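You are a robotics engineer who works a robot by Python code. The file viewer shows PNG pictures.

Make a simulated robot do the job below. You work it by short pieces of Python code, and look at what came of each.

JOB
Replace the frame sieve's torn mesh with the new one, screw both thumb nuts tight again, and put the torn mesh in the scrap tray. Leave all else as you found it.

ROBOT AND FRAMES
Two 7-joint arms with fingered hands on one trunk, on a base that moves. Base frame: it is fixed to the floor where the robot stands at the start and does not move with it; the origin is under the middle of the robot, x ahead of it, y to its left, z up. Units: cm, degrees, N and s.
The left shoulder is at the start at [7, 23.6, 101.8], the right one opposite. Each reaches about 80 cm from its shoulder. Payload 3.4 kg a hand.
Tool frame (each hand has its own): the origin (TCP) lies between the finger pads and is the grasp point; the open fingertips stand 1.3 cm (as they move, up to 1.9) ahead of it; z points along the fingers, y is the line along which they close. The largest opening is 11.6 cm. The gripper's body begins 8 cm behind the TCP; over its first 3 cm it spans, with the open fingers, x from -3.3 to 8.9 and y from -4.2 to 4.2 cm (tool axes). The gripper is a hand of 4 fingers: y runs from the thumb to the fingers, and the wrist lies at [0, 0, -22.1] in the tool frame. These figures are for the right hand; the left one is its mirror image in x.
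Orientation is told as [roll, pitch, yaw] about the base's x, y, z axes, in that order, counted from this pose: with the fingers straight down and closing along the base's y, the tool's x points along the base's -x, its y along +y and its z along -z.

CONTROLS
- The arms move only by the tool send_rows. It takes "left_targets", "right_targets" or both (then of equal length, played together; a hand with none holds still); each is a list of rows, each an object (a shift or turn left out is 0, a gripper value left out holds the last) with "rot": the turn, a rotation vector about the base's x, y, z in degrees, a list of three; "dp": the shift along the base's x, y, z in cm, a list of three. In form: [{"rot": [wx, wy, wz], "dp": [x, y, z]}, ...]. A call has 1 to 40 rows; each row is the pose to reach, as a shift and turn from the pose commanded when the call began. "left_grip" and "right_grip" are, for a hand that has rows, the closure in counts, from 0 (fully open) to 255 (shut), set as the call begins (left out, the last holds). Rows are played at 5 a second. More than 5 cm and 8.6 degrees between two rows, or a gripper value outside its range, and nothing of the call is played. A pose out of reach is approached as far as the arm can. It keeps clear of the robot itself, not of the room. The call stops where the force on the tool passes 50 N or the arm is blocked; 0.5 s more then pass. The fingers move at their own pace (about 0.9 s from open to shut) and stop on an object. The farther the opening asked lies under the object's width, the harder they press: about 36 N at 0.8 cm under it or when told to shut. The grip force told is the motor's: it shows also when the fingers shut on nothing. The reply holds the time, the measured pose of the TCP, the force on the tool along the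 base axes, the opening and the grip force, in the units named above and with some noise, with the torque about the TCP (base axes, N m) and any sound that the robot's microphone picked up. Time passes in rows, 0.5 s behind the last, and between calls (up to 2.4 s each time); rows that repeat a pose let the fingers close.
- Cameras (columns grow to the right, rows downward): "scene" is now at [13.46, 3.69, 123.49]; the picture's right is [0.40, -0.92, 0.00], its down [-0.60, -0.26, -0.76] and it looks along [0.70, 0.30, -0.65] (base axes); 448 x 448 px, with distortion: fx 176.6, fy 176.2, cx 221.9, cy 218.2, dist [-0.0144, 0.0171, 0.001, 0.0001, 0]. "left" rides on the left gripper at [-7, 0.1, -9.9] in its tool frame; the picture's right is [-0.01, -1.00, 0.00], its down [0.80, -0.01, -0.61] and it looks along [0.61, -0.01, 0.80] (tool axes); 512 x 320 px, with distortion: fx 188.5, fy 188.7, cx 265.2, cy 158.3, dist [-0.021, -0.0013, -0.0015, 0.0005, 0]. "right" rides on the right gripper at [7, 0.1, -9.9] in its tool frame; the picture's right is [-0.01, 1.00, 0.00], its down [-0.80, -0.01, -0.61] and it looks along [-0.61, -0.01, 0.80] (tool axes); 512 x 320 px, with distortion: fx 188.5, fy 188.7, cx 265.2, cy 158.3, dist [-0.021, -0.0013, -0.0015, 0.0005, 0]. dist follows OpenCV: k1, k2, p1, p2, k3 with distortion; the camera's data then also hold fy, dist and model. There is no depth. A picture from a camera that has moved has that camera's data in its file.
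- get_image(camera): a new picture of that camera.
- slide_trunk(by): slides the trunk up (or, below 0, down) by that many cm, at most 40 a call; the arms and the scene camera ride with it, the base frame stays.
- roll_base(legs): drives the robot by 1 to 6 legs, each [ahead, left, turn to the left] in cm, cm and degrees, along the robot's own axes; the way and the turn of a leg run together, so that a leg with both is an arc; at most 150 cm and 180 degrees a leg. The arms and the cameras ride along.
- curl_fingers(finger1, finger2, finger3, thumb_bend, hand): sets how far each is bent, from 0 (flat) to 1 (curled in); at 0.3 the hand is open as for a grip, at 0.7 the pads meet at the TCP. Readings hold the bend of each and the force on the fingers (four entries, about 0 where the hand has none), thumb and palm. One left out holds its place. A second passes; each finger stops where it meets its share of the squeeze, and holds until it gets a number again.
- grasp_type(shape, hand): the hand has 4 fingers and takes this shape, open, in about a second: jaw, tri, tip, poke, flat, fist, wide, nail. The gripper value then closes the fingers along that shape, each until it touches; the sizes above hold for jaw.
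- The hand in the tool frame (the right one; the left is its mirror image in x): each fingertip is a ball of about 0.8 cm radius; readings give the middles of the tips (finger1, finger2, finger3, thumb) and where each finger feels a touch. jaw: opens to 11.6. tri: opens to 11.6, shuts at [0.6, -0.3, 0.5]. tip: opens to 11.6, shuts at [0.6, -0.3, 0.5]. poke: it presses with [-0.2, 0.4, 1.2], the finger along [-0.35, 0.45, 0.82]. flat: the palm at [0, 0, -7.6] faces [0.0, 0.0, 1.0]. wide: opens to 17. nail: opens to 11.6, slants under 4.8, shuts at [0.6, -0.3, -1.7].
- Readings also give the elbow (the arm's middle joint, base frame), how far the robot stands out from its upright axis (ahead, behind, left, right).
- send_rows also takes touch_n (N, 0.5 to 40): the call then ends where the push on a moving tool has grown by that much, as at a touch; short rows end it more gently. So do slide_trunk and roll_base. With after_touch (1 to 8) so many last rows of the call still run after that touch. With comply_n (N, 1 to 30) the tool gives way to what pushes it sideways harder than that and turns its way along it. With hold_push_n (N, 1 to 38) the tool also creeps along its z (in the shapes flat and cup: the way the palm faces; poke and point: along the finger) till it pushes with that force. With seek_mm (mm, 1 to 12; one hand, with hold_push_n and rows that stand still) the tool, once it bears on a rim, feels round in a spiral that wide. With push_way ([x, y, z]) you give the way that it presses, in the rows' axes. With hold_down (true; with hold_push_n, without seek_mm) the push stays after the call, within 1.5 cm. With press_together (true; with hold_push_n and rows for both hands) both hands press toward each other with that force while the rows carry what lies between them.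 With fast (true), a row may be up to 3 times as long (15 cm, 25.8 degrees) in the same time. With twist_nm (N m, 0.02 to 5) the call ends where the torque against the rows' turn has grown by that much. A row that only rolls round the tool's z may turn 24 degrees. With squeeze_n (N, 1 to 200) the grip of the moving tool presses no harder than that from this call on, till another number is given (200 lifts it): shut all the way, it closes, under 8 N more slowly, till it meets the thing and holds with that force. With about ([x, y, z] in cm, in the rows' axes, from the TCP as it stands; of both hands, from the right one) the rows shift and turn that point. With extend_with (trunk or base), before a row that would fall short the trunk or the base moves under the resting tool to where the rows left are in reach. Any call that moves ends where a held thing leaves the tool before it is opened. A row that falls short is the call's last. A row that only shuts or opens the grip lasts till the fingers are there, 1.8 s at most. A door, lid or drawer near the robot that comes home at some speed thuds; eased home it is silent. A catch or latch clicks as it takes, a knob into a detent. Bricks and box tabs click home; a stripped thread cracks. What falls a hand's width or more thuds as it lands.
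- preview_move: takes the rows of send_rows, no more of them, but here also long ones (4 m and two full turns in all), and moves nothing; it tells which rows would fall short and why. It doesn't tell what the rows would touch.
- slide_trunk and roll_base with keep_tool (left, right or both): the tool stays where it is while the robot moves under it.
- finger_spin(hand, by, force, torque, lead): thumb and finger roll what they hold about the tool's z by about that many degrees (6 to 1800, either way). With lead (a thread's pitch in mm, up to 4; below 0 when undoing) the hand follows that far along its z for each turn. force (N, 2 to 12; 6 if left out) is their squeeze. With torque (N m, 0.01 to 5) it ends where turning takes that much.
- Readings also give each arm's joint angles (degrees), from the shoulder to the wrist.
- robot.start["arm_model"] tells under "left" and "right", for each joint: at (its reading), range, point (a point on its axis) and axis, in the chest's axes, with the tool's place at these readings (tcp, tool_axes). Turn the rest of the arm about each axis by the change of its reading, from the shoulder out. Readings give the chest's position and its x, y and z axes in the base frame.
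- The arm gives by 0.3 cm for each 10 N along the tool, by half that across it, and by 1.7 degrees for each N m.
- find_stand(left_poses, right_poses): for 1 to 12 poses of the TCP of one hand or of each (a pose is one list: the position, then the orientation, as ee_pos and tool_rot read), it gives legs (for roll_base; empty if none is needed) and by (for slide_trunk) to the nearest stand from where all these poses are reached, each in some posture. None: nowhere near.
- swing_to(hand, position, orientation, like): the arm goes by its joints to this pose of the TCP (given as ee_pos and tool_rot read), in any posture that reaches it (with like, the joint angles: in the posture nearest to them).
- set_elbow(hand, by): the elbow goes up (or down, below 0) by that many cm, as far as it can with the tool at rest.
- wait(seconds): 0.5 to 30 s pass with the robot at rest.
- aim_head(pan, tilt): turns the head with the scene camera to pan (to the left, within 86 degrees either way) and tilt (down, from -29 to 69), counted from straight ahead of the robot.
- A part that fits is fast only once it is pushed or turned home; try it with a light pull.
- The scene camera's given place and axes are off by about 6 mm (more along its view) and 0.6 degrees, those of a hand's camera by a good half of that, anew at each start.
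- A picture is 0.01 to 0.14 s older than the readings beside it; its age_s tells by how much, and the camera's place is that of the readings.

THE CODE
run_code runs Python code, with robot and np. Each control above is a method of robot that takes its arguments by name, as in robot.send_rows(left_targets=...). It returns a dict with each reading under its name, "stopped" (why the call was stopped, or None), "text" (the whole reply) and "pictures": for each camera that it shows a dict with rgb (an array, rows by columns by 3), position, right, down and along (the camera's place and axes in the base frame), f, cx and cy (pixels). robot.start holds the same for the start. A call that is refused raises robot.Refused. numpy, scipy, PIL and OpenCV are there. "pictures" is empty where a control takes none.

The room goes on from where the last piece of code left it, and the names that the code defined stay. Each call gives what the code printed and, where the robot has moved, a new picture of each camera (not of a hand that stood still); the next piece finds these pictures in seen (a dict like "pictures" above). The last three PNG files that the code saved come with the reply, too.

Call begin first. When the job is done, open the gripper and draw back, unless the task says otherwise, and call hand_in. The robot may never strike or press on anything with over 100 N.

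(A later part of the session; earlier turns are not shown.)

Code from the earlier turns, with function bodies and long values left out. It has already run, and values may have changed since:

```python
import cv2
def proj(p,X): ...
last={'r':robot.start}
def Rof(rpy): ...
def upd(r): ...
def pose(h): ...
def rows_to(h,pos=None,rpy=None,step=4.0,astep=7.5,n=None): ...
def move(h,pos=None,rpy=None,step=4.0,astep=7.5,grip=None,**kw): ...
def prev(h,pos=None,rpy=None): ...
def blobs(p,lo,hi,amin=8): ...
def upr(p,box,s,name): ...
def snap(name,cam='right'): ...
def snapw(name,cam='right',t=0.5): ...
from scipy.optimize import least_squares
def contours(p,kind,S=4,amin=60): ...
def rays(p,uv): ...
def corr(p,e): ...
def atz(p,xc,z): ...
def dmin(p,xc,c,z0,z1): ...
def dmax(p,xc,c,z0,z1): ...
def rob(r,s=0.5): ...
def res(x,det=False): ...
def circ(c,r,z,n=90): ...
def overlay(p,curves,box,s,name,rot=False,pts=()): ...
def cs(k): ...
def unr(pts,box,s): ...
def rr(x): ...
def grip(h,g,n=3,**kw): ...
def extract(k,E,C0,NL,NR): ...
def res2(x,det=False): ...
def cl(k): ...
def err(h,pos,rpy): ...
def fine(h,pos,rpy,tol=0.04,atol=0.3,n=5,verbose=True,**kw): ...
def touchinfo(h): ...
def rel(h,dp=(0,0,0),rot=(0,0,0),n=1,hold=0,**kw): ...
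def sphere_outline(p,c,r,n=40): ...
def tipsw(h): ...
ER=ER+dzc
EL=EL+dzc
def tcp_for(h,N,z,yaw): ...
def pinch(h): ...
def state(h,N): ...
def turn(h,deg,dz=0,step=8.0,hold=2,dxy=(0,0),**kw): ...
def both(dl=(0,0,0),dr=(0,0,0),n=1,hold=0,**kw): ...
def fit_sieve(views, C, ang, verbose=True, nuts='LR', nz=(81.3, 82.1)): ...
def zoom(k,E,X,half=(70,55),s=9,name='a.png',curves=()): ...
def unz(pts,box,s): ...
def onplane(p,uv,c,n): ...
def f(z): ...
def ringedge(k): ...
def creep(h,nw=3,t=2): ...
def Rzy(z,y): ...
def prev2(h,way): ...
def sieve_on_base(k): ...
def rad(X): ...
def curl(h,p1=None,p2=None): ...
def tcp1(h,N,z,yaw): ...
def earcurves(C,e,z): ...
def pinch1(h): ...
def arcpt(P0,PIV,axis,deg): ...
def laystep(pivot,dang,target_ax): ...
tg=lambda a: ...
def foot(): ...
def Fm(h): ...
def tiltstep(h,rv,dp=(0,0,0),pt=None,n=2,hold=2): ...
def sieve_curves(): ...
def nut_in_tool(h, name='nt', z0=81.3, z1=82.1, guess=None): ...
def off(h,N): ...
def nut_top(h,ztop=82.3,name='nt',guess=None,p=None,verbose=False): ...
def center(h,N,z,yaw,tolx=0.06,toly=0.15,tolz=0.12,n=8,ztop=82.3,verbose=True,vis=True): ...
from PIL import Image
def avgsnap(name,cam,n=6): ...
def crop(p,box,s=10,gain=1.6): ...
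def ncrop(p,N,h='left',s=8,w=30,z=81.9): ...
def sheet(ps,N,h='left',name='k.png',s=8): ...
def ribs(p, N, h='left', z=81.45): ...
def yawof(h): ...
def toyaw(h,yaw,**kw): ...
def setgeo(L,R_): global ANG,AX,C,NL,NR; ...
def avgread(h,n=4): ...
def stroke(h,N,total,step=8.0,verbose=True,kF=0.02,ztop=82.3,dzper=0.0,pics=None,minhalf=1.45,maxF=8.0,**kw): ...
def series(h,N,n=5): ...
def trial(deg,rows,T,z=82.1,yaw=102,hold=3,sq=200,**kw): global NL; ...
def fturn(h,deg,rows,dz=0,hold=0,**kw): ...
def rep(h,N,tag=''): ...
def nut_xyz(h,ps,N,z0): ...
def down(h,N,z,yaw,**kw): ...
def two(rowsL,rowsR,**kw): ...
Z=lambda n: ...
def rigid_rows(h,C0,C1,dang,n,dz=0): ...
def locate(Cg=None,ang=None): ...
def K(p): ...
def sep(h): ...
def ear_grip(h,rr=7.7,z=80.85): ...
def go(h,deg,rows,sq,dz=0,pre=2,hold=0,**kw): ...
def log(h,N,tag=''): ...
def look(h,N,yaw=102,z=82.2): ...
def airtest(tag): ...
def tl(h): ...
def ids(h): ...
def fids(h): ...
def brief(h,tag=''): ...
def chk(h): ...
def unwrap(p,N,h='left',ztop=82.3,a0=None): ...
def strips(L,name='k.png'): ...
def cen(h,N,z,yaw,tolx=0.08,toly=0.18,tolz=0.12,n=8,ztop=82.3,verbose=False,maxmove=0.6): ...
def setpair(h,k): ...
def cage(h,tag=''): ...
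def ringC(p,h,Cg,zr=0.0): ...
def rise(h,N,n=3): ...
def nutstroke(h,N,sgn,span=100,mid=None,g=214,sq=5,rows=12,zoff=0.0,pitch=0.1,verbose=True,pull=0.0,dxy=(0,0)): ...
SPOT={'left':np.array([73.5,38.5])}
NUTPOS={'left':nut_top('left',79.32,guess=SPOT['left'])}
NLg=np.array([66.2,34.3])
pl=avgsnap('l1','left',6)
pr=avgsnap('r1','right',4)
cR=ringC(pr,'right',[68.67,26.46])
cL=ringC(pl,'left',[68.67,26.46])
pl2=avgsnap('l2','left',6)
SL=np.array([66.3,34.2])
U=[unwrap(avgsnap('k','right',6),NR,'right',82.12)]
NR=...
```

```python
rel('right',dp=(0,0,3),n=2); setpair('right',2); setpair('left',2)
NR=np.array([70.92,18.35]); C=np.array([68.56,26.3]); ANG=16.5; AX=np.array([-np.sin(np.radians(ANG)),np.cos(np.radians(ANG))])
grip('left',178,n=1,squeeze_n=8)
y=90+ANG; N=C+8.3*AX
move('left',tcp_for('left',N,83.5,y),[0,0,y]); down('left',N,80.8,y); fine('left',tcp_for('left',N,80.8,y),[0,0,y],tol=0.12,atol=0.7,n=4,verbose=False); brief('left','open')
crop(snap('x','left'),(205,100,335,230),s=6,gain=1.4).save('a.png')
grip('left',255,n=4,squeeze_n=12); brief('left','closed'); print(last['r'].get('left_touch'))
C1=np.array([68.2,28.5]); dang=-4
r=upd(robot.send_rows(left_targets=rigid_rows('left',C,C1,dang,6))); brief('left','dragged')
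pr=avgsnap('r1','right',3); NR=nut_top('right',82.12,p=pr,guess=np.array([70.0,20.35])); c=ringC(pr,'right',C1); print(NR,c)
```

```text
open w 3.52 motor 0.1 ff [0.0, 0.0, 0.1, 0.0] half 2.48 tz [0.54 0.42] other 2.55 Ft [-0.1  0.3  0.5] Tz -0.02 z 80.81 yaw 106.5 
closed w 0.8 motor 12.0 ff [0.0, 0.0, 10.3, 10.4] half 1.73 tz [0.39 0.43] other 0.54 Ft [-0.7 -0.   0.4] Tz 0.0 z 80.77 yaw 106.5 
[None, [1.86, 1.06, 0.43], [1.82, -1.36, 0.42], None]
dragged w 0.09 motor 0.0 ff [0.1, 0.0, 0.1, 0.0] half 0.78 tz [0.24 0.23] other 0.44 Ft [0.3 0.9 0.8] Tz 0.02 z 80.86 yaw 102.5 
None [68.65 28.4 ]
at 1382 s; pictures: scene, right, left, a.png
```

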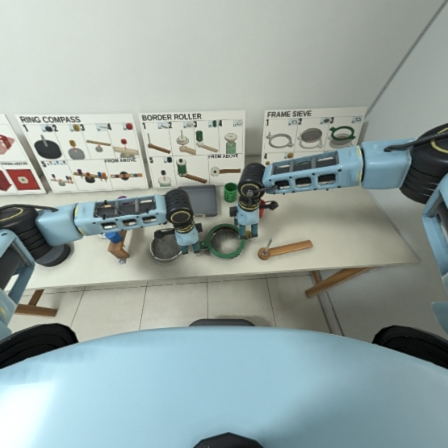

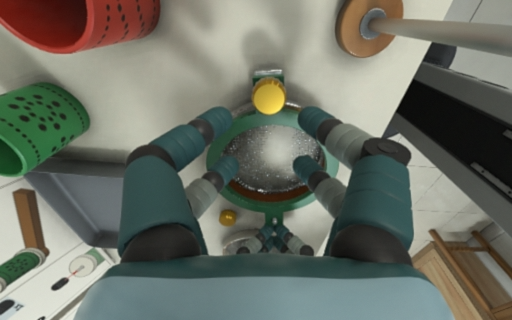

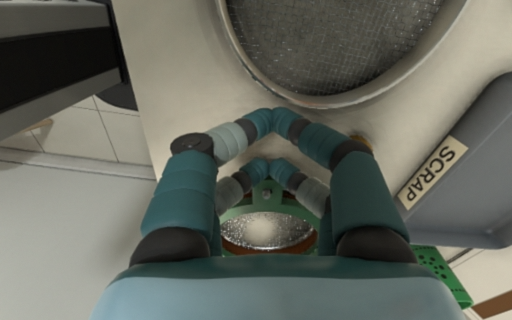

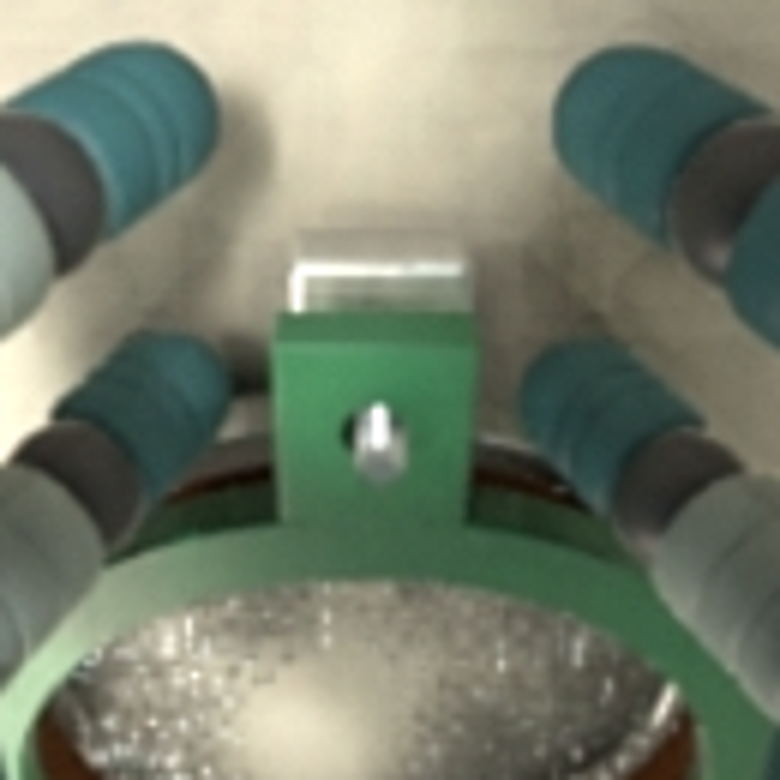

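```python
brief('left','now'); print(pinch('left'))
grip('left',178,n=2,squeeze_n=5)
NR=nut_top('right',82.12,p=pr,guess=np.array([70.92,18.5])); c=ringC(pr,'right',[68.56,26.5]); print(NR,c)
pl=avgsnap('l1','left',3); print(ringC(pl,'left',[68.56,26.6]))
crop(pl,(205,100,335,230),s=6,gain=1.4).save('a.png')
```

```text
now w 0.09 motor 0.0 ff [0.1, 0.0, 0.1, 0.0] half 0.78 tz [0.24 0.23] other 0.44 Ft [0.3 0.9 0.8] Tz 0.02 z 80.86 yaw 102.5 
[66.66 36.7  80.63]
[70.74 18.32] [68.92 26.43]
[68.77 26.43]
at 1383 s; pictures: scene, left, a.png
```

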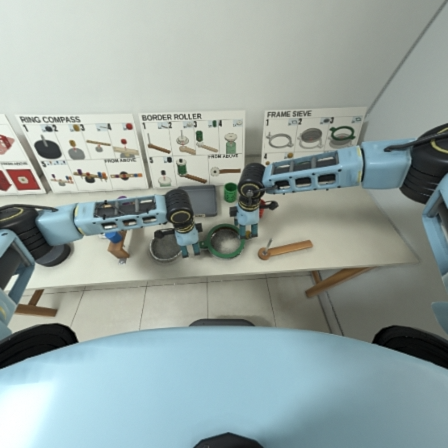

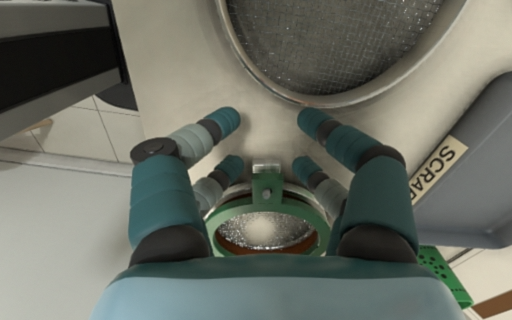

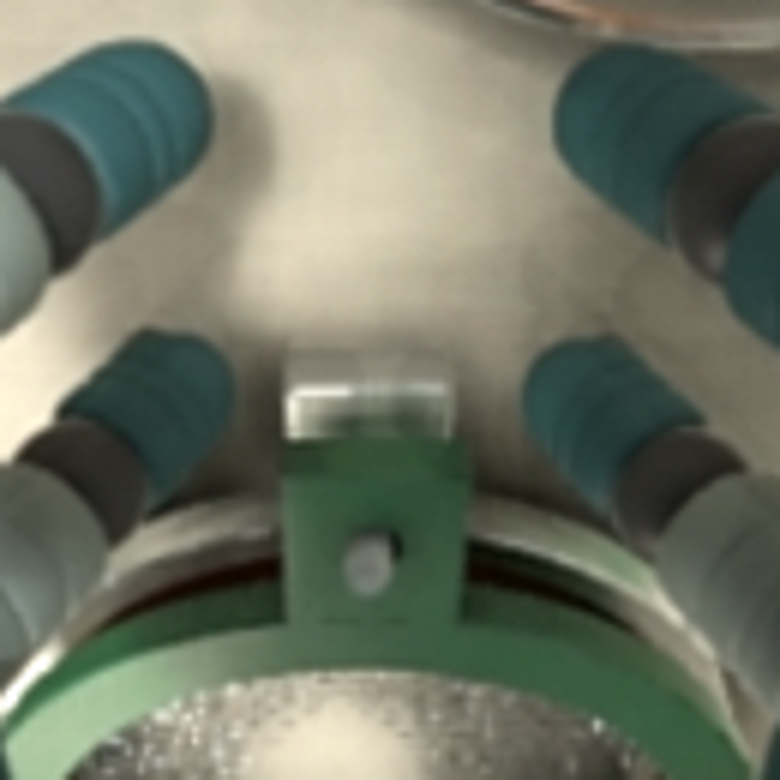

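```python
C=np.array([68.82,26.43]); NR=np.array([70.74,18.32]); AX=(C-NR)/np.linalg.norm(C-NR); ANG=np.degrees(np.arctan2(-AX[0],AX[1])); print(ANG)
rel('left',dp=(0,0,3.5),n=3); grip('left',255,n=3,squeeze_n=10); setpair('left',1)
y=100; d=np.array([np.cos(np.radians(y+3)),np.sin(np.radians(y+3))]); N=C+3.8*d
move('left',tcp_for('left',N,84.3,y),[0,0,y]); down('left',N,80.75,y); brief('left','in')
for i in range(7):
    r=rel('left',dp=(*(0.45*d),0),n=2,hold=2,touch_n=9); c=ringC(snap('r1','right'),'right',C); C=c
    print(pose('left')[0],r.get('left_mean force'),r['left_finger forces'],c)
    if r['stopped']: break
```

```text
13.319249895884147
in w 0.0 motor 10.2 ff [0.0, 0.0, 0.0, 0.0] half 0.48 tz [0.47 0.47] other 0.60 Ft [-0.4 -0.3 -0.6] Tz -0.02 z 80.80 yaw 99.8 
[68.13 28.73 80.75] [-0.03, -0.04, 0.22] [0.0, 0.0, 0.0, 0.1, 0.0, 0.0] [68.92 26.51]
[68.22 29.17 80.7 ] [-0.04, 0.02, 0.1] [0.0, 0.0, 0.1, 0.1, 0.0, 0.1] [68.92 26.51]
[68.07 29.55 80.62] [0.33, -0.45, 0.19] [0.1, 0.0, 0.0, 0.0, 0.1, 0.1] [68.74 26.78]
[67.98 30.05 80.61] [0.28, -0.67, 0.32] [0.1, 0.0, 0.0, 0.0, 0.0, 0.1] [68.56 27.23]
[67.96 30.48 80.7 ] [0.21, -0.88, 0.12] [0.0, 0.0, 0.0, 0.0, 0.1, 0.0] [68.41 27.66]
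[67.77 30.88 80.71] [0.14, -0.25, 0.28] [0.0, 0.1, 0.0, 0.0, 0.1, 0.0] [68.23 28.14]
[67.69 31.45 80.72] [0.08, 0.07, -0.01] [0.0, 0.1, 0.1, 0.0, 0.1, 0.0] [68.09 28.64]
at 1400 s; pictures: scene, left
```

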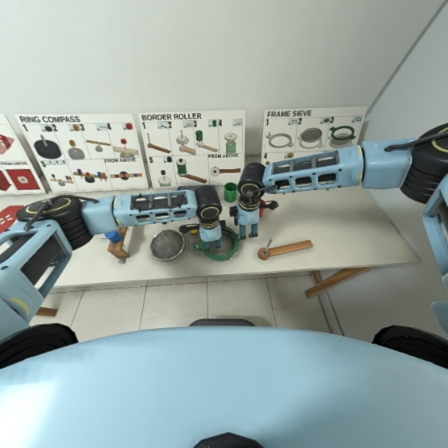

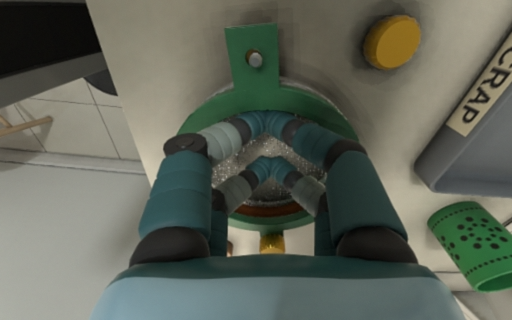

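```python
rel('left',dp=(*(-0.5*d),0),n=1); rel('left',dp=(0,0,3.5),n=3); grip('left',180,n=2); setpair('left',2)
pr=avgsnap('r1','right',3); NR=nut_top('right',82.12,p=pr,guess=np.array([70.2,20.5])); C=ringC(pr,'right',C); AX=(C-NR)/np.linalg.norm(C-NR); ANG=np.degrees(np.arctan2(-AX[0],AX[1])); print(NR,C,ANG)
y=90+ANG; N=C+8.1*AX
move('left',tcp_for('left',N,84.2,y),[0,0,y]); pl=avgsnap('l1','left',3); print(ringC(pl,'left',C))
down('left',N,80.8,y); fine('left',tcp_for('left',N,80.8,y),[0,0,y],tol=0.12,atol=0.7,n=4,verbose=False); brief('left','open')
grip('left',255,n=4,squeeze_n=12); brief('left','closed')
def rn(): return nut_top('right',82.12,guess=NR)
print(rn(),pinch('left'))
for s in (-0.3,-0.3,0.3,0.3,0.3):
    r=rel('left',dp=(*(s*AX),0),n=1); brief('left',f'{s}'); print('      ',rn(),pinch('left'),r.get('left_touch'))
grip('left',180,n=2)
```

```text
[70.22 20.51] [68.13 28.6 ] 14.476883712747142
[68.13 28.78]
open w 3.5 motor 0.0 ff [0.0, 0.0, 0.0, 0.0] half 2.54 tz [0.52 0.48] other 2.47 Ft [-0.4 -0.   0.1] Tz 0.01 z 80.81 yaw 104.5 
closed w 0.53 motor 12.4 ff [0.0, 0.0, 10.2, 10.2] half 1.69 tz [0.4  0.43] other 0.37 Ft [ 0.2 -0.3  0.4] Tz 0.02 z 80.76 yaw 104.5 
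[70.24 20.62] [66.11 36.53 80.35]
-0.3 w 0.43 motor 11.9 ff [0.0, 0.0, 8.8, 8.9] half 1.44 tz [0.32 0.34] other 0.34 Ft [ 0.2 -0.3  0.2] Tz 0.01 z 80.78 yaw 104.4 
       [70.34 20.56] [66.05 36.27 80.46] [None, [1.86, 1.3, 0.27], [1.87, -1.09, 0.3], None]
-0.3 w 0.43 motor 12.2 ff [0.0, 0.0, 9.1, 9.3] half 1.44 tz [0.32 0.34] other 0.35 Ft [-0.9  0.1 -0.3] Tz 0.0 z 80.76 yaw 104.5 
       [70.38 20.3 ] [66.08 35.82 80.44] [None, [1.87, 1.33, 0.29], [1.92, -1.13, 0.31], None]
0.3 w 0.43 motor 12.6 ff [0.1, 0.0, 9.1, 9.2] half 1.44 tz [0.32 0.34] other 0.35 Ft [ 0.6  0.2 -0.4] Tz 0.0 z 80.75 yaw 104.5 
       [70.37 20.35] [66.03 36.16 80.43] [None, [2.0, 1.29, 0.34], [1.92, -1.08, 0.32], None]
0.3 w 0.43 motor 12.0 ff [0.0, 0.0, 9.2, 9.3] half 1.44 tz [0.32 0.34] other 0.35 Ft [ 1.4 -0.2 -0.4] Tz 0.02 z 80.85 yaw 104.5 
       [70.3  20.56] [66.03 36.39 80.53] [None, [1.83, 1.32, 0.22], [1.91, -1.08, 0.3], None]
0.3 w 0.43 motor 11.9 ff [0.0, 0.0, 9.4, 9.1] half 1.44 tz [0.32 0.34] other 0.45 Ft [-0.1 -0.1 -0.2] Tz 0.01 z 80.63 yaw 104.6 
       [70.24 20.84] [65.73 36.71 80.3 ] [None, [1.81, 1.41, 0.26], [1.9, -1.1, 0.27], None]
at 1416 s; pictures: scene, left
```

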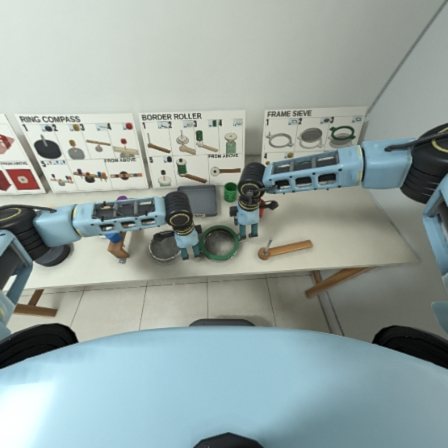

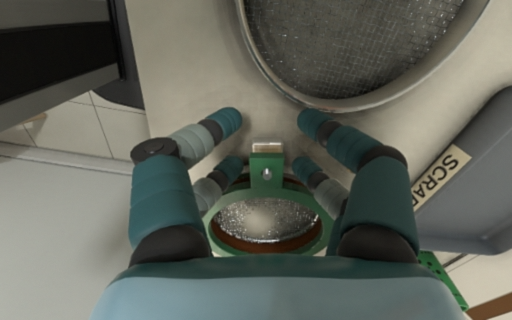

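```python
pr=avgsnap('r1','right',3); NR=nut_top('right',82.12,p=pr,guess=np.array([70.24,20.8])); C=ringC(pr,'right',C); AX=(C-NR)/np.linalg.norm(C-NR); ANG=np.degrees(np.arctan2(-AX[0],AX[1])); print(NR,C,ANG)
y=90+ANG; N=C+8.0*AX
fine('left',tcp_for('left',N,80.75,y),[0,0,y],tol=0.12,atol=0.7,n=4,verbose=False); grip('left',255,n=4,squeeze_n=14); brief('left','hold')
setpair('right',2)
Rm=Rof([0,0,y-12]); T_=tcp_for('right',NR,82,y-12); print([np.linalg.norm((T_+Rm@np.array([3.1,s*6.7,0]))[:2]-[64,12.7]).round(1) for s in (1,-1)])
move('right',tcp_for('right',NR,85,y),[0,0,y]); down('right',NR,82.3,y)
NR=cen('right',NR,82.15,y,ztop=82.2,verbose=True); U=[unwrap(avgsnap('k','right',6),NR,'right',82.2)]
def attempt(h,N,S,deg=24,rows=1,z=82.0,dz=0.0,zt=82.2,minhalf=1.55):
    mid=90+ANG; y0=mid-deg/2; toyaw(h,y0); N=cen(h,N,z,y0,ztop=zt,tolx=0.06,n=10)
    grip(h,255,n=3,squeeze_n=S); brief(h,f'S{S} closed'); tp=np.array(last['r'][h+'_fingertips']); a,b=ids(h); o=off(h,nut_top(h,zt,guess=N)); print('    off',o)
    ok=(tp[a,1]-tp[b,1])/2>minhalf and abs(o[0])<0.3
    if ok:
        fturn(h,deg,rows,dz=dz); brief(h,'    turned'); n_=nut_top(h,zt,guess=N); print('    off',None if n_ is None else off(h,n_))
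    grip(h,168,n=1,squeeze_n=8); rel(h,dp=(0,0,0.15),n=1); toyaw(h,mid); N=cen(h,N,z+0.2,mid,ztop=zt,maxmove=0.9); U.append(unwrap(avgsnap('k',h,6),N,h,zt))
    return N
NR=attempt('right',NR,16); brief('left','hold')
strips([u*0.7 for u in U])
```

```text
[70.22 20.84] [68.13 28.67] 14.919644135521297
hold w 0.33 motor 14.3 ff [0.1, 0.1, 12.5, 12.3] half 1.75 tz [0.37 0.35] other 0.48 Ft [-0.   0.5  0.3] Tz -0.02 z 80.61 yaw 104.9 
[np.float64(2.8), np.float64(13.6)]
 centred 1 off [-0.02 -0.03 -0.02] N [70.17 20.68]
S16 closed w 0.25 motor 16.0 ff [0.0, 0.0, 3.2, 3.1] half 1.66 tz [0.41 0.41] other 0.41 Ft [0.2 0.8 2.7] Tz -0.01 z 81.97 yaw 93.1 
    off [-0.01 -0.03]
    turned w 0.15 motor 15.9 ff [0.1, 0.0, 12.3, 12.3] half 1.41 tz [0.31 0.32] other 0.31 Ft [-2.8 -0.5  0.1] Tz -0.06 z 82.06 yaw 116.9 
    off [ 0.12 -0.07]
hold w 0.2 motor 14.0 ff [0.1, 0.0, 10.3, 10.4] half 1.42 tz [0.27 0.32] other 0.41 Ft [0.6 0.9 0.2] Tz -0.01 z 80.60 yaw 105.0
at 1433 s; pictures: scene, right, left, k.png
```

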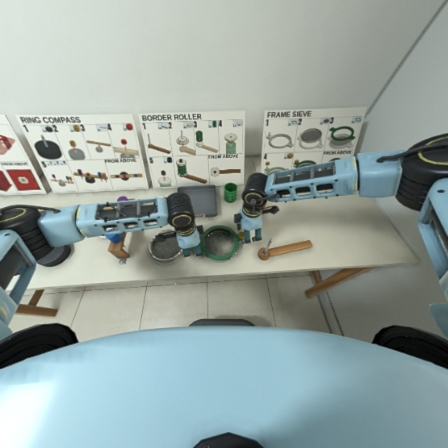

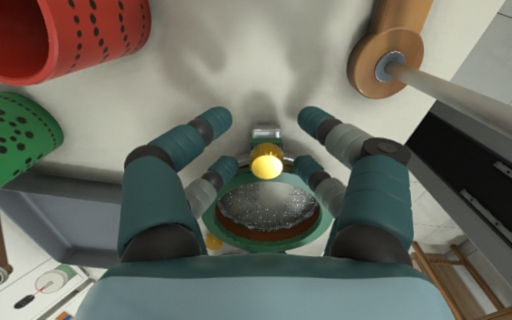

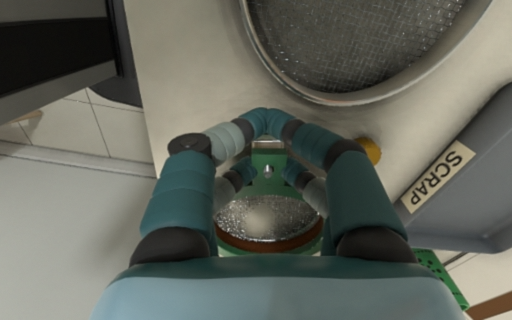

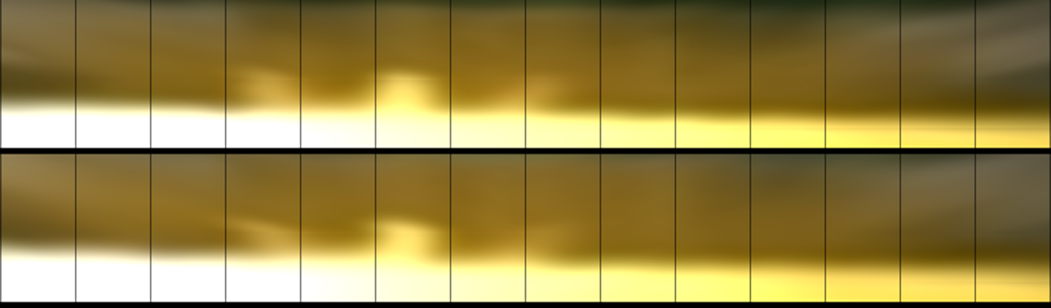

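```python
def lighttest(h,N,zt=82.2,deg=9,z=82.2):
    mid=90+ANG; N=cen(h,N,z,mid,ztop=zt); U=[unwrap(avgsnap('k',h,5),N,h,zt)]
    grip(h,255,n=4,squeeze_n=9); brief(h,'light'); fturn(h,deg,2); brief(h,'   turned')
    grip(h,168,n=1); toyaw(h,mid); N=cen(h,N,z,mid,ztop=zt); U.append(unwrap(avgsnap('k',h,5),N,h,zt)); strips([u*0.7 for u in U]); return N
NR=lighttest('right',NR)
```

```text
light w 0.39 motor 9.6 ff [0.0, 0.1, 7.7, 7.5] half 1.87 tz [0.43 0.37] other 0.59 Ft [0.4 0.4 0.4] Tz -0.02 z 82.24 yaw 104.7 
   turned w 0.23 motor 9.1 ff [0.0, 0.1, 10.1, 11.4] half 1.22 tz [0.12 0.21] other 0.42 Ft [ -2.2   1.2 -12.4] Tz -0.08 z 82.76 yaw 114.0
at 1442 s; pictures: scene, right, k.png
```

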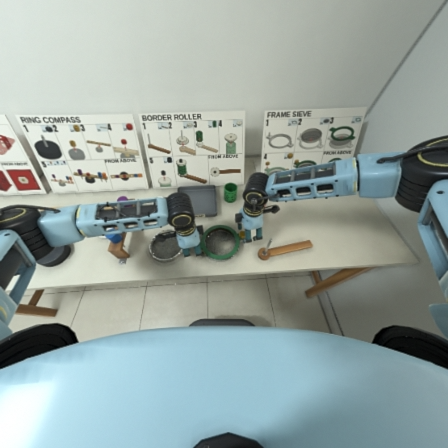

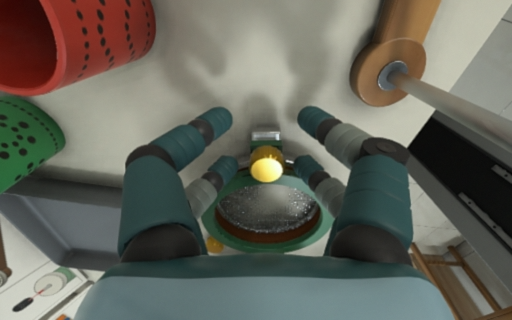

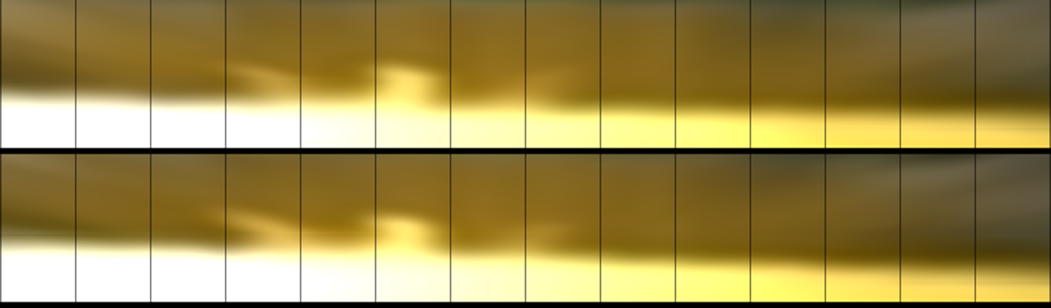

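```python
def probe(h,N,S=12,deg=8,z=81.98,zt=82.2,**kw):
    mid=90+ANG; toyaw(h,mid-4); N=cen(h,N,z,mid-4,ztop=zt,tolx=0.06,n=10,maxmove=0.9)
    grip(h,255,n=4,squeeze_n=S); brief(h,'  closed')
    fturn(h,deg,2,hold=1,**kw); brief(h,'  turned'); n_=nut_top(h,zt,guess=N); print('    off',None if n_ is None else off(h,n_))
    grip(h,168,n=1,squeeze_n=8); return N
def sieve_now(h='right'):
    global C,AX,ANG,NR
    pr=avgsnap('r1',h,3); NR=nut_top(h,82.2,p=pr,guess=NR); C=ringC(pr,h,C); AX=(C-NR)/np.linalg.norm(C-NR); ANG=np.degrees(np.arctan2(-AX[0],AX[1])); print('sieve',NR,C,round(ANG,1))
print('(a) left clear'); grip('left',180,n=2,squeeze_n=5); rel('left',dp=(0,0,2.0),n=2); sieve_now()
NR=probe('right',NR); sieve_now()
print('(b) left pressing the ring')
grip('left',255,n=3,squeeze_n=10); y=90+ANG; N=C+6.3*AX
move('left',tcp_for('left',N,82.8,y),[0,0,y]); r=move('left',tcp_for('left',N,81.5,y),[0,0,y],step=0.2,touch_n=4); upd(robot.wait(seconds=0.5)); print(pose('left')[0],last['r']['left_mean force'])
NR=probe('right',NR); sieve_now(); upd(robot.wait(seconds=0.5)); print(last['r']['left_mean force'])
```

```text
(a) left clear
sieve [70.67 20.36] [68.37 28.3 ] 16.1
  closed w 0.48 motor 12.7 ff [0.0, 0.1, 9.1, 9.5] half 1.44 tz [0.4  0.35] other 0.33 Ft [-0.4 -0.3 -0.4] Tz -0.05 z 81.86 yaw 101.7 
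  turned w 0.48 motor 12.2 ff [0.1, 0.1, 8.8, 9.3] half 1.52 tz [0.3  0.34] other 0.33 Ft [-0.8  0.1 -1.7] Tz -0.07 z 82.01 yaw 109.7 
    off [0.19 0.09]
sieve [70.83 20.22] [68.5  27.96] 16.8
(b) left pressing the ring
STOP stopped in row 7 (left hand): the force on the tool changed by as much as was asked; the commanded pose now lies on the row's line, as far along as the tool got
[66.13 35.91 82.19] [0.45, 0.5, 3.11]
  closed w 0.19 motor 11.8 ff [0.1, 0.0, 14.3, 35.3] half 0.43 tz [-0.06 -0.18] other 0.39 Ft [  1.7   2.5 -14.2] Tz 0.07 z 82.60 yaw 102.6 
  turned w 0.16 motor 11.9 ff [0.0, 0.0, 20.0, 37.1] half 0.37 tz [-0.16 -0.18] other 0.33 Ft [  2.9   1.5 -14.5] Tz 0.0 z 82.54 yaw 110.5 
    off None
Traceback (most recent call last):
  File "code161", line 14, in <module>
    NR=probe('right',NR); sieve_now(); upd(robot.wait(seconds=0.5)); print(last['r']['left_mean force'])
                          ~~~~~~~~~^^
  File "code161", line 8, in sieve_now
    pr=avgsnap('r1',h,3); NR=nut_top(h,82.2,p=pr,guess=NR); C=ringC(pr,h,C); AX=(C-NR)/np.linalg.norm(C-NR); ANG=np.degrees(np.arctan2(-AX[0],AX[1])); print('sieve',NR,C,round(ANG,1))
                                                                                 ~^~~
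TypeError: unsupported operand type(s) for -: 'float' and 'NoneType'
at 1470 s; pictures: scene, right, left
```

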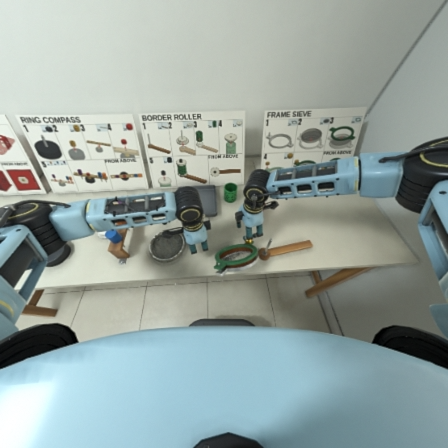

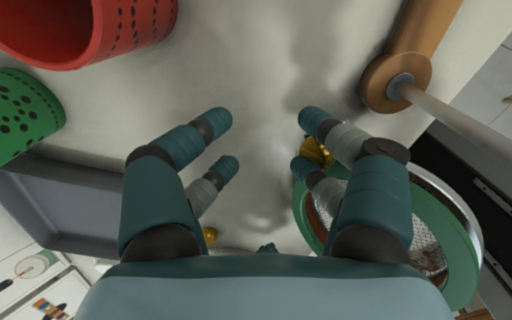

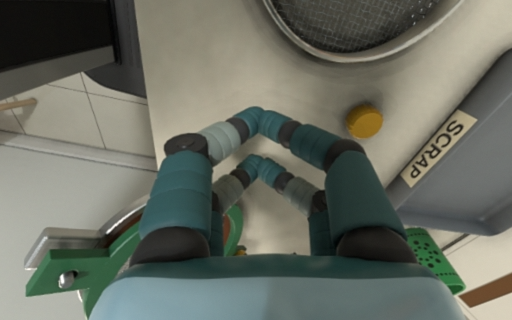

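```python
r=upd(robot.wait(seconds=1.0)); print(r['text'])
ps=avgsnap('ss','scene',3); crop(ps,(130,190,330,340),s=5,gain=1.0).save('a.png')
```

```text
clock: 1472.1
left_ee_pos: [66.1, 35.91, 81.92]
left_tool_rot: [0.0, 0.2, 106.8]
left_ft_force: [0.3, -0.3, 0.4]
left_mean force: [0.02, -0.19, 0.3]
left_wrist_torque: [0.0, 0.01, 0.02]
left_width: 0.01
left_finger_force: 10.1
left_shape: jaw
left_bend: [0.7, 0.7, 0.75, 0.73]
left_finger forces: [0.0, 0.1, 0.0, 0.0, 0.0, 0.1]
left_fingertips: [[-1.93, 0.67, 0.55], [1.9, 0.81, 0.58], [1.88, 0.14, 0.11], [-1.8, 0.07, 0.1]]
left_joint angles: [65.4, 35.2, -89.3, 109.5, 66.3, -83.8, -88.0]
left_elbow: [55.8, 64.36, 108.49]
right_ee_pos: [71.86, 18.82, 82.67]
right_tool_rot: [-0.4, -0.8, 110.7]
right_ft_force: [0.7, 0.3, 3.4]
right_mean force: [0.13, -0.26, 1.94]
right_wrist_torque: [0.03, -0.01, 0.02]
right_width: 3.88
right_finger_force: 0.1
right_shape: jaw
right_bend: [0.56, 0.57, 0.57, 0.56]
right_finger forces: [0.0, 41.1, 0.1, 0.0, 0.1, 0.1]
right_fingertips: [[1.88, 2.84, 0.57], [-1.93, 2.65, 0.46], [-1.83, -2.67, 0.51], [1.85, -2.8, 0.49]]
right_touch: [-, [-1.61, 3.17, 0.89], -, -]
right_joint angles: [93.8, 25.9, -118.8, 96.7, -89.6, 61.8, 49.2]
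right_elbow: [59.5, -6.16, 118.61]
trunk travel left (down, up): [-69.2, 24.8]
robot x, y, heading: [26.64, 26.97, 0.0]
stands out: [51.9, 26.3, 42.9, 40.5]
chest position: [27.31, 27.3, 118.5]
chest axes: [[1.0, 0.0003, -0.0028], [-0.0003, 1.0, -0.0001], [0.0028, 0.0001, 1.0]]
head pan, tilt: [0.1, 55.0]
stops so far: 2, the hardest at 88 N
at 1472 s; pictures: scene, a.png
```

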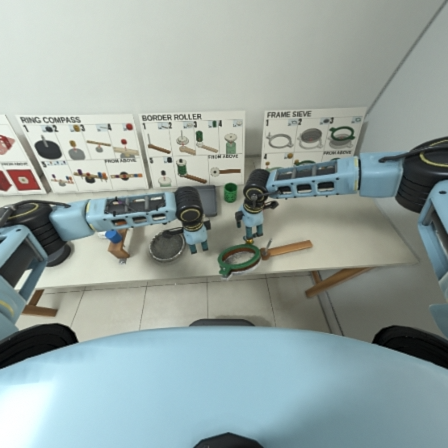

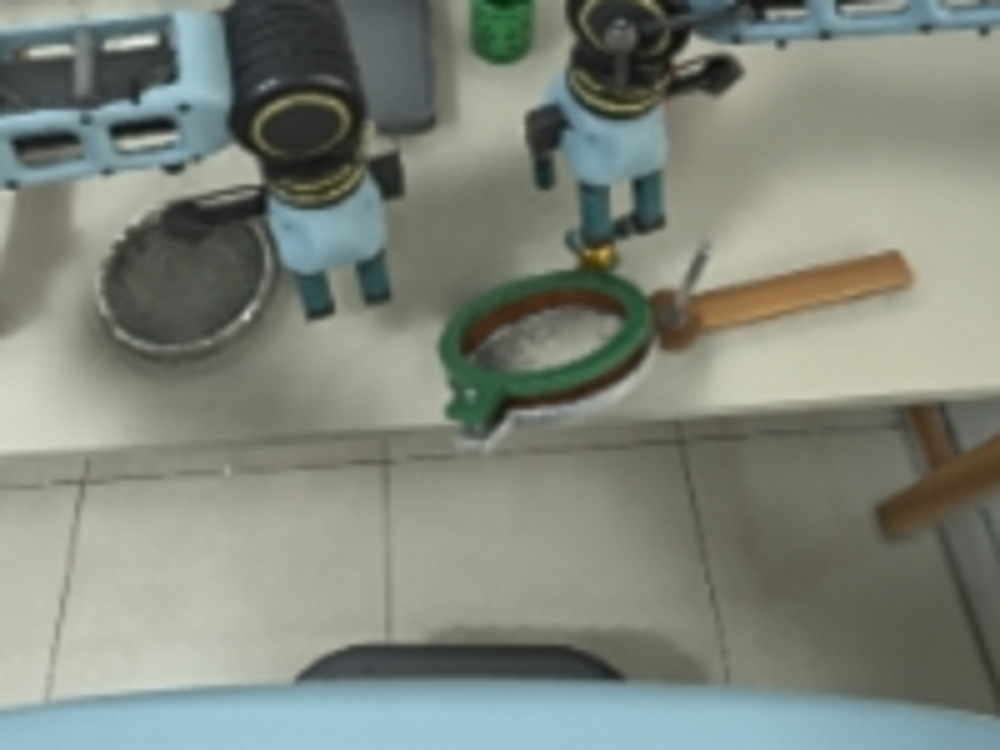

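```python
pr=avgsnap('r1','right',6); pl=avgsnap('l1','left',6)
crop(pr,(270,90,500,320),s=4,gain=1.4).save('a.png'); crop(pr,(280,115,360,195),s=10,gain=1.6).save('b.png'); crop(pl,(0,160,280,320),s=4,gain=1.3).save('c.png')
print(tipsw('right'))
```

```text
[array([69.87, 16.07, 82.05]), array([68.7 , 19.7 , 82.22]), array([73.71, 21.48, 82.2 ]), array([75.13, 18.09, 82.17])]
at 1472 s; pictures: a.png, b.png, c.png
```

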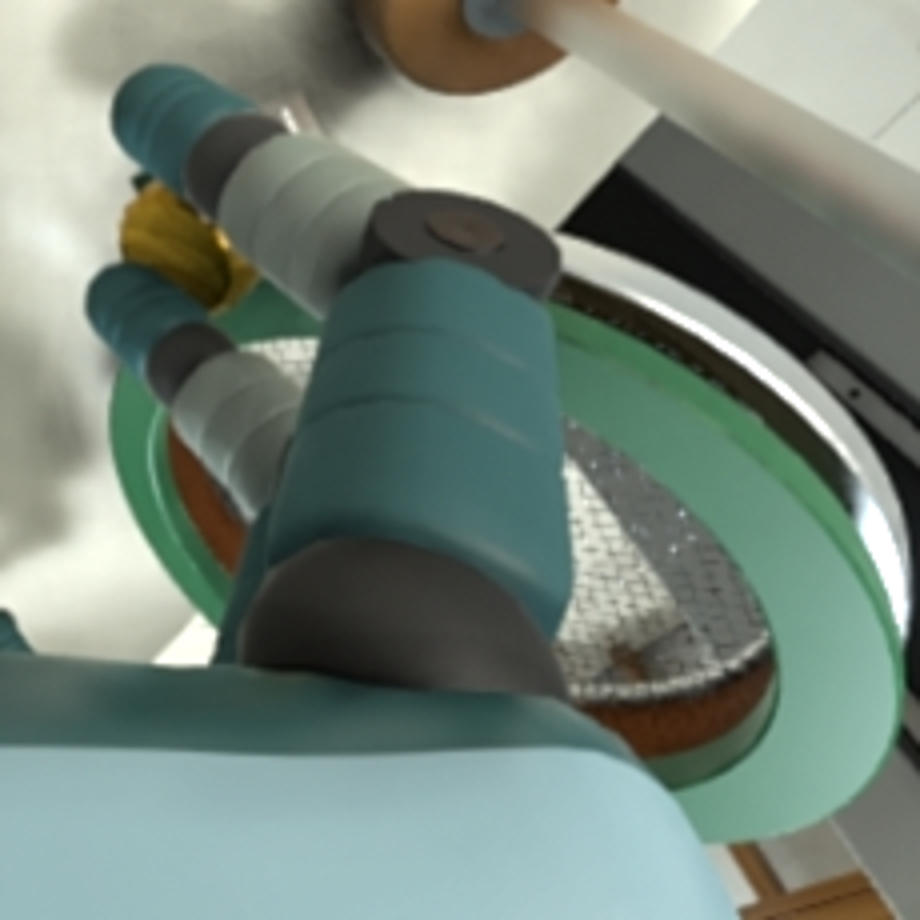

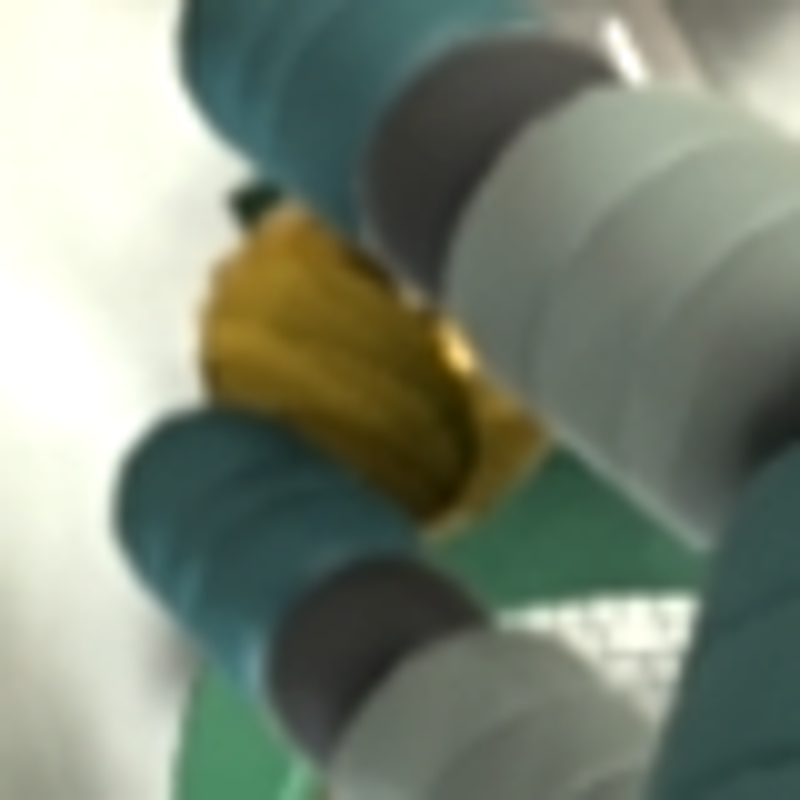

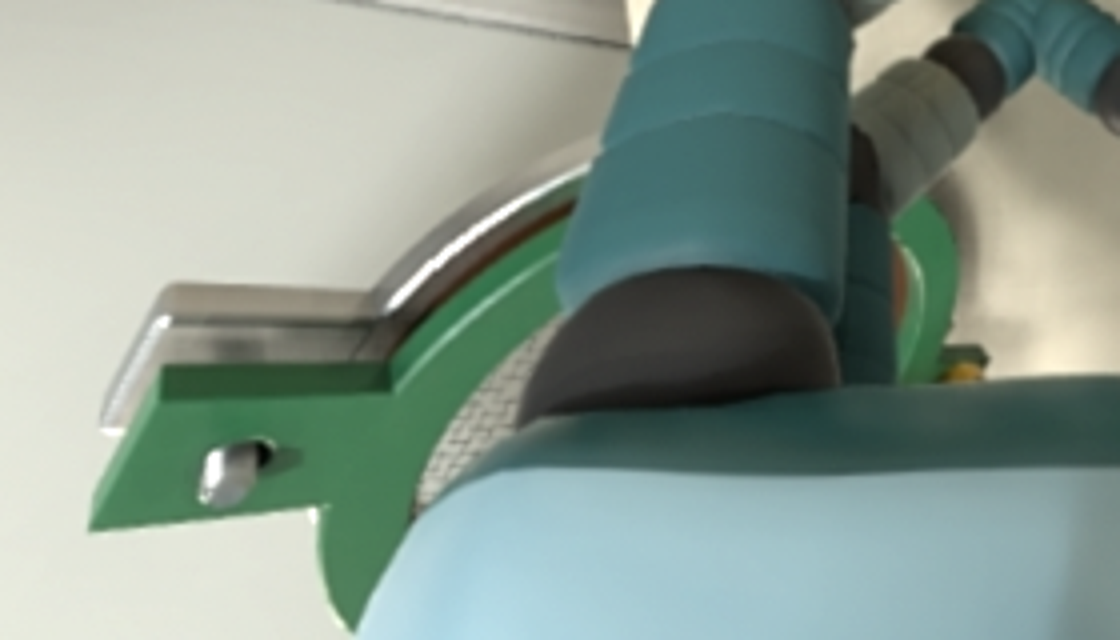

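```python
PL=corr(pl,EL); PRr=corr(pr,ER)
def tri2(obs):
    A=np.zeros((3,3)); b=np.zeros(3); Ls=[]
    for p,uv in obs:
        o=p['position']; x=cv2.undistortPoints(np.array(uv,float).reshape(-1,1,2),K(p),np.array(p['dist'],float))[0,0]
        d=p['along']+x[0]*p['right']+x[1]*p['down']; d=d/np.linalg.norm(d); M=np.eye(3)-np.outer(d,d); A+=M; b+=M@o; Ls.append((o,M))
    X=np.linalg.solve(A,b); return X,[np.linalg.norm(M@(X-o)).round(2) for o,M in Ls]
print('stud',tri2([(PL,(57,279.5)),(ps,(223.6,268.6))]))
print('nut',tri2([(PRr,(313.5,152.5)),(ps,(249.2,240))]))
# 6-dof fit of the green ring to green contours
from scipy.spatial.transform import Rotation as Rot
from scipy.spatial import cKDTree
def ringpts(q,n=240):
    Rm=Rot.from_euler('zyx',q[3:6],degrees=True).as_matrix() if False else Rot.from_rotvec(np.radians([q[3],q[4],0])).as_matrix()@Rot.from_euler('z',q[5],degrees=True).as_matrix()
    a=np.linspace(0,2*np.pi,n); out=[]
    for r_,z in ((6.93,0),(5.55,0),(6.93,-0.88),(5.55,-0.88)):
        out.append(q[:3]+np.c_[r_*np.cos(a),r_*np.sin(a),np.full(n,z)]@Rm.T)
    return out,Rm
X1=tri2([(PL,(57,279.5)),(ps,(223.6,268.6))])[0]; X2=tri2([(PRr,(313.5,152.5)),(ps,(249.2,240))])[0]; print(np.linalg.norm(X1-X2))
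```

```text
stud (array([56.09, 27.21, 88.64]), [np.float64(0.65), np.float64(0.65)])
nut (array([68.82, 17.79, 82.97]), [np.float64(0.04), np.float64(0.04)])
16.82401158842138
at 1472 s; pictures: none, as the robot has not moved
```

```python
def RM(q): return Rot.from_rotvec(np.radians([q[3],q[4],0])).as_matrix()@Rot.from_euler('z',q[5],degrees=True).as_matrix()
def W_(q,P): return q[:3]+np.array(P,float)@RM(q).T     # origin: centre of the ring's top face, local +y to the left ear
def lc(r_,z,c=(0,0),n=200,a=(0,2*np.pi)):
    t=np.linspace(*a,n); return np.c_[c[0]+r_*np.cos(t),c[1]+r_*np.sin(t),np.full(n,z)]
L4=lambda u,v:(u/4-0.375,160+v/4-0.375); R4=lambda u,v:(270+u/4-0.375,90+v/4-0.375); R10=lambda u,v:(280+u/10-0.45,115+v/10-0.45)
pts=[(PL,L4(160,402),(1.2,9.63,0)),(PL,L4(90,530),(-1.2,9.63,0)),(PL,L4(393,392),(1.2,6.83,0)),(PL,L4(328,503),(-1.2,6.83,0)),(PL,L4(162,366),(1.2,9.63,-0.88)),(PRr,R10(338,385),(0,-8.345,1.47))]
cur=[(PRr,[R4(*a) for a in ((600,440),(680,492),(740,560),(770,630))],lc(5.55,0)),(PRr,[R4(*a) for a in ((700,400),(800,495),(865,590),(895,690),(870,780),(800,828),(720,840))],lc(6.9,0)),(PRr,[R4(*a) for a in ((250,338),(300,335))],lc(5.55,-0.88))]
def f(q):
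    o=[]
    for p,uv,X in pts: o+=list(proj(p,W_(q,[X]))[0]-uv)
    for p,uvs,X in cur:
        T=cKDTree(proj(p,W_(q,np.vstack([X[:-1]+(X[1:]-X[:-1])*k/5 for k in range(5)])))); o+=list(T.query(uvs)[0])
    return np.array(o)
best=None
for rx in (-15,0,15,25):
    for ry in (0,20,35):
        s=least_squares(f,[62.5,23,85,rx,ry,52],loss='soft_l1',f_scale=1.5)
        if best is None or s.cost<best.cost: best=s
q=best.x; print(q,best.cost,best.fun.round(1)); print('tilt',np.degrees(np.arccos(RM(q)[2,2])),'normal',RM(q)[:,2])
for nm,X in (('Rear end',(1.15,-9.63,-2.8)),('Rear end2',(-1.15,-9.63,-2.8)),('nut top',(0,-8.345,1.47)),('L stud',(0,8.345,0.55)),('cog',(0,0,-1.5))): print(nm,W_(q,[X])[0])
B=W_(q,lc(6.97,-2.8)); print('base lowest',B[B[:,2].argmin()])
cv=[W_(q,X) for X in (lc(6.93,0),lc(5.55,0),lc(1.25,1.47,(0,-8.345),40),lc(6.97,-2.8))]
im=Image.fromarray(np.clip(pr['rgb']*1.4,0,255).astype(np.uint8)).crop((270,90,500,320)).resize((920,920),Image.BICUBIC)
from PIL import ImageDraw
dr=ImageDraw.Draw(im)
for X,col in zip(cv,('magenta','cyan','red','yellow')):
    for u,v in proj(PRr,X): dr.point(((u+.5-270)*4,(v+.5-90)*4),fill=col); dr.point(((u+.5-270)*4+1,(v+.5-90)*4),fill=col)
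im.save('a.png')
```

```text
[ 61.3   22.43  84.6  -16.04  38.56  60.95] 14.620454500882943 [-0.   0.3  0.1  1.3 -0.7  0.1 -0.8  0.8  0.6 -1.7  1.   0.7  0.6  1.7
  2.   1.2  1.6  0.7  1.8  1.4  0.6  1.1  0.1  0.6  3.4]
tilt 41.76562343968774 normal [0.62 0.26 0.75]
Rear end [66.94 17.38 77.93]
Rear end2 [66.25 15.54 79.13]
nut top [68.29 18.25 82.24]
L stud [55.56 27.13 88.46]
cog [60.38 22.05 83.48]
base lowest [64.36 23.76 77.87]
at 1472 s; pictures: a.png
```

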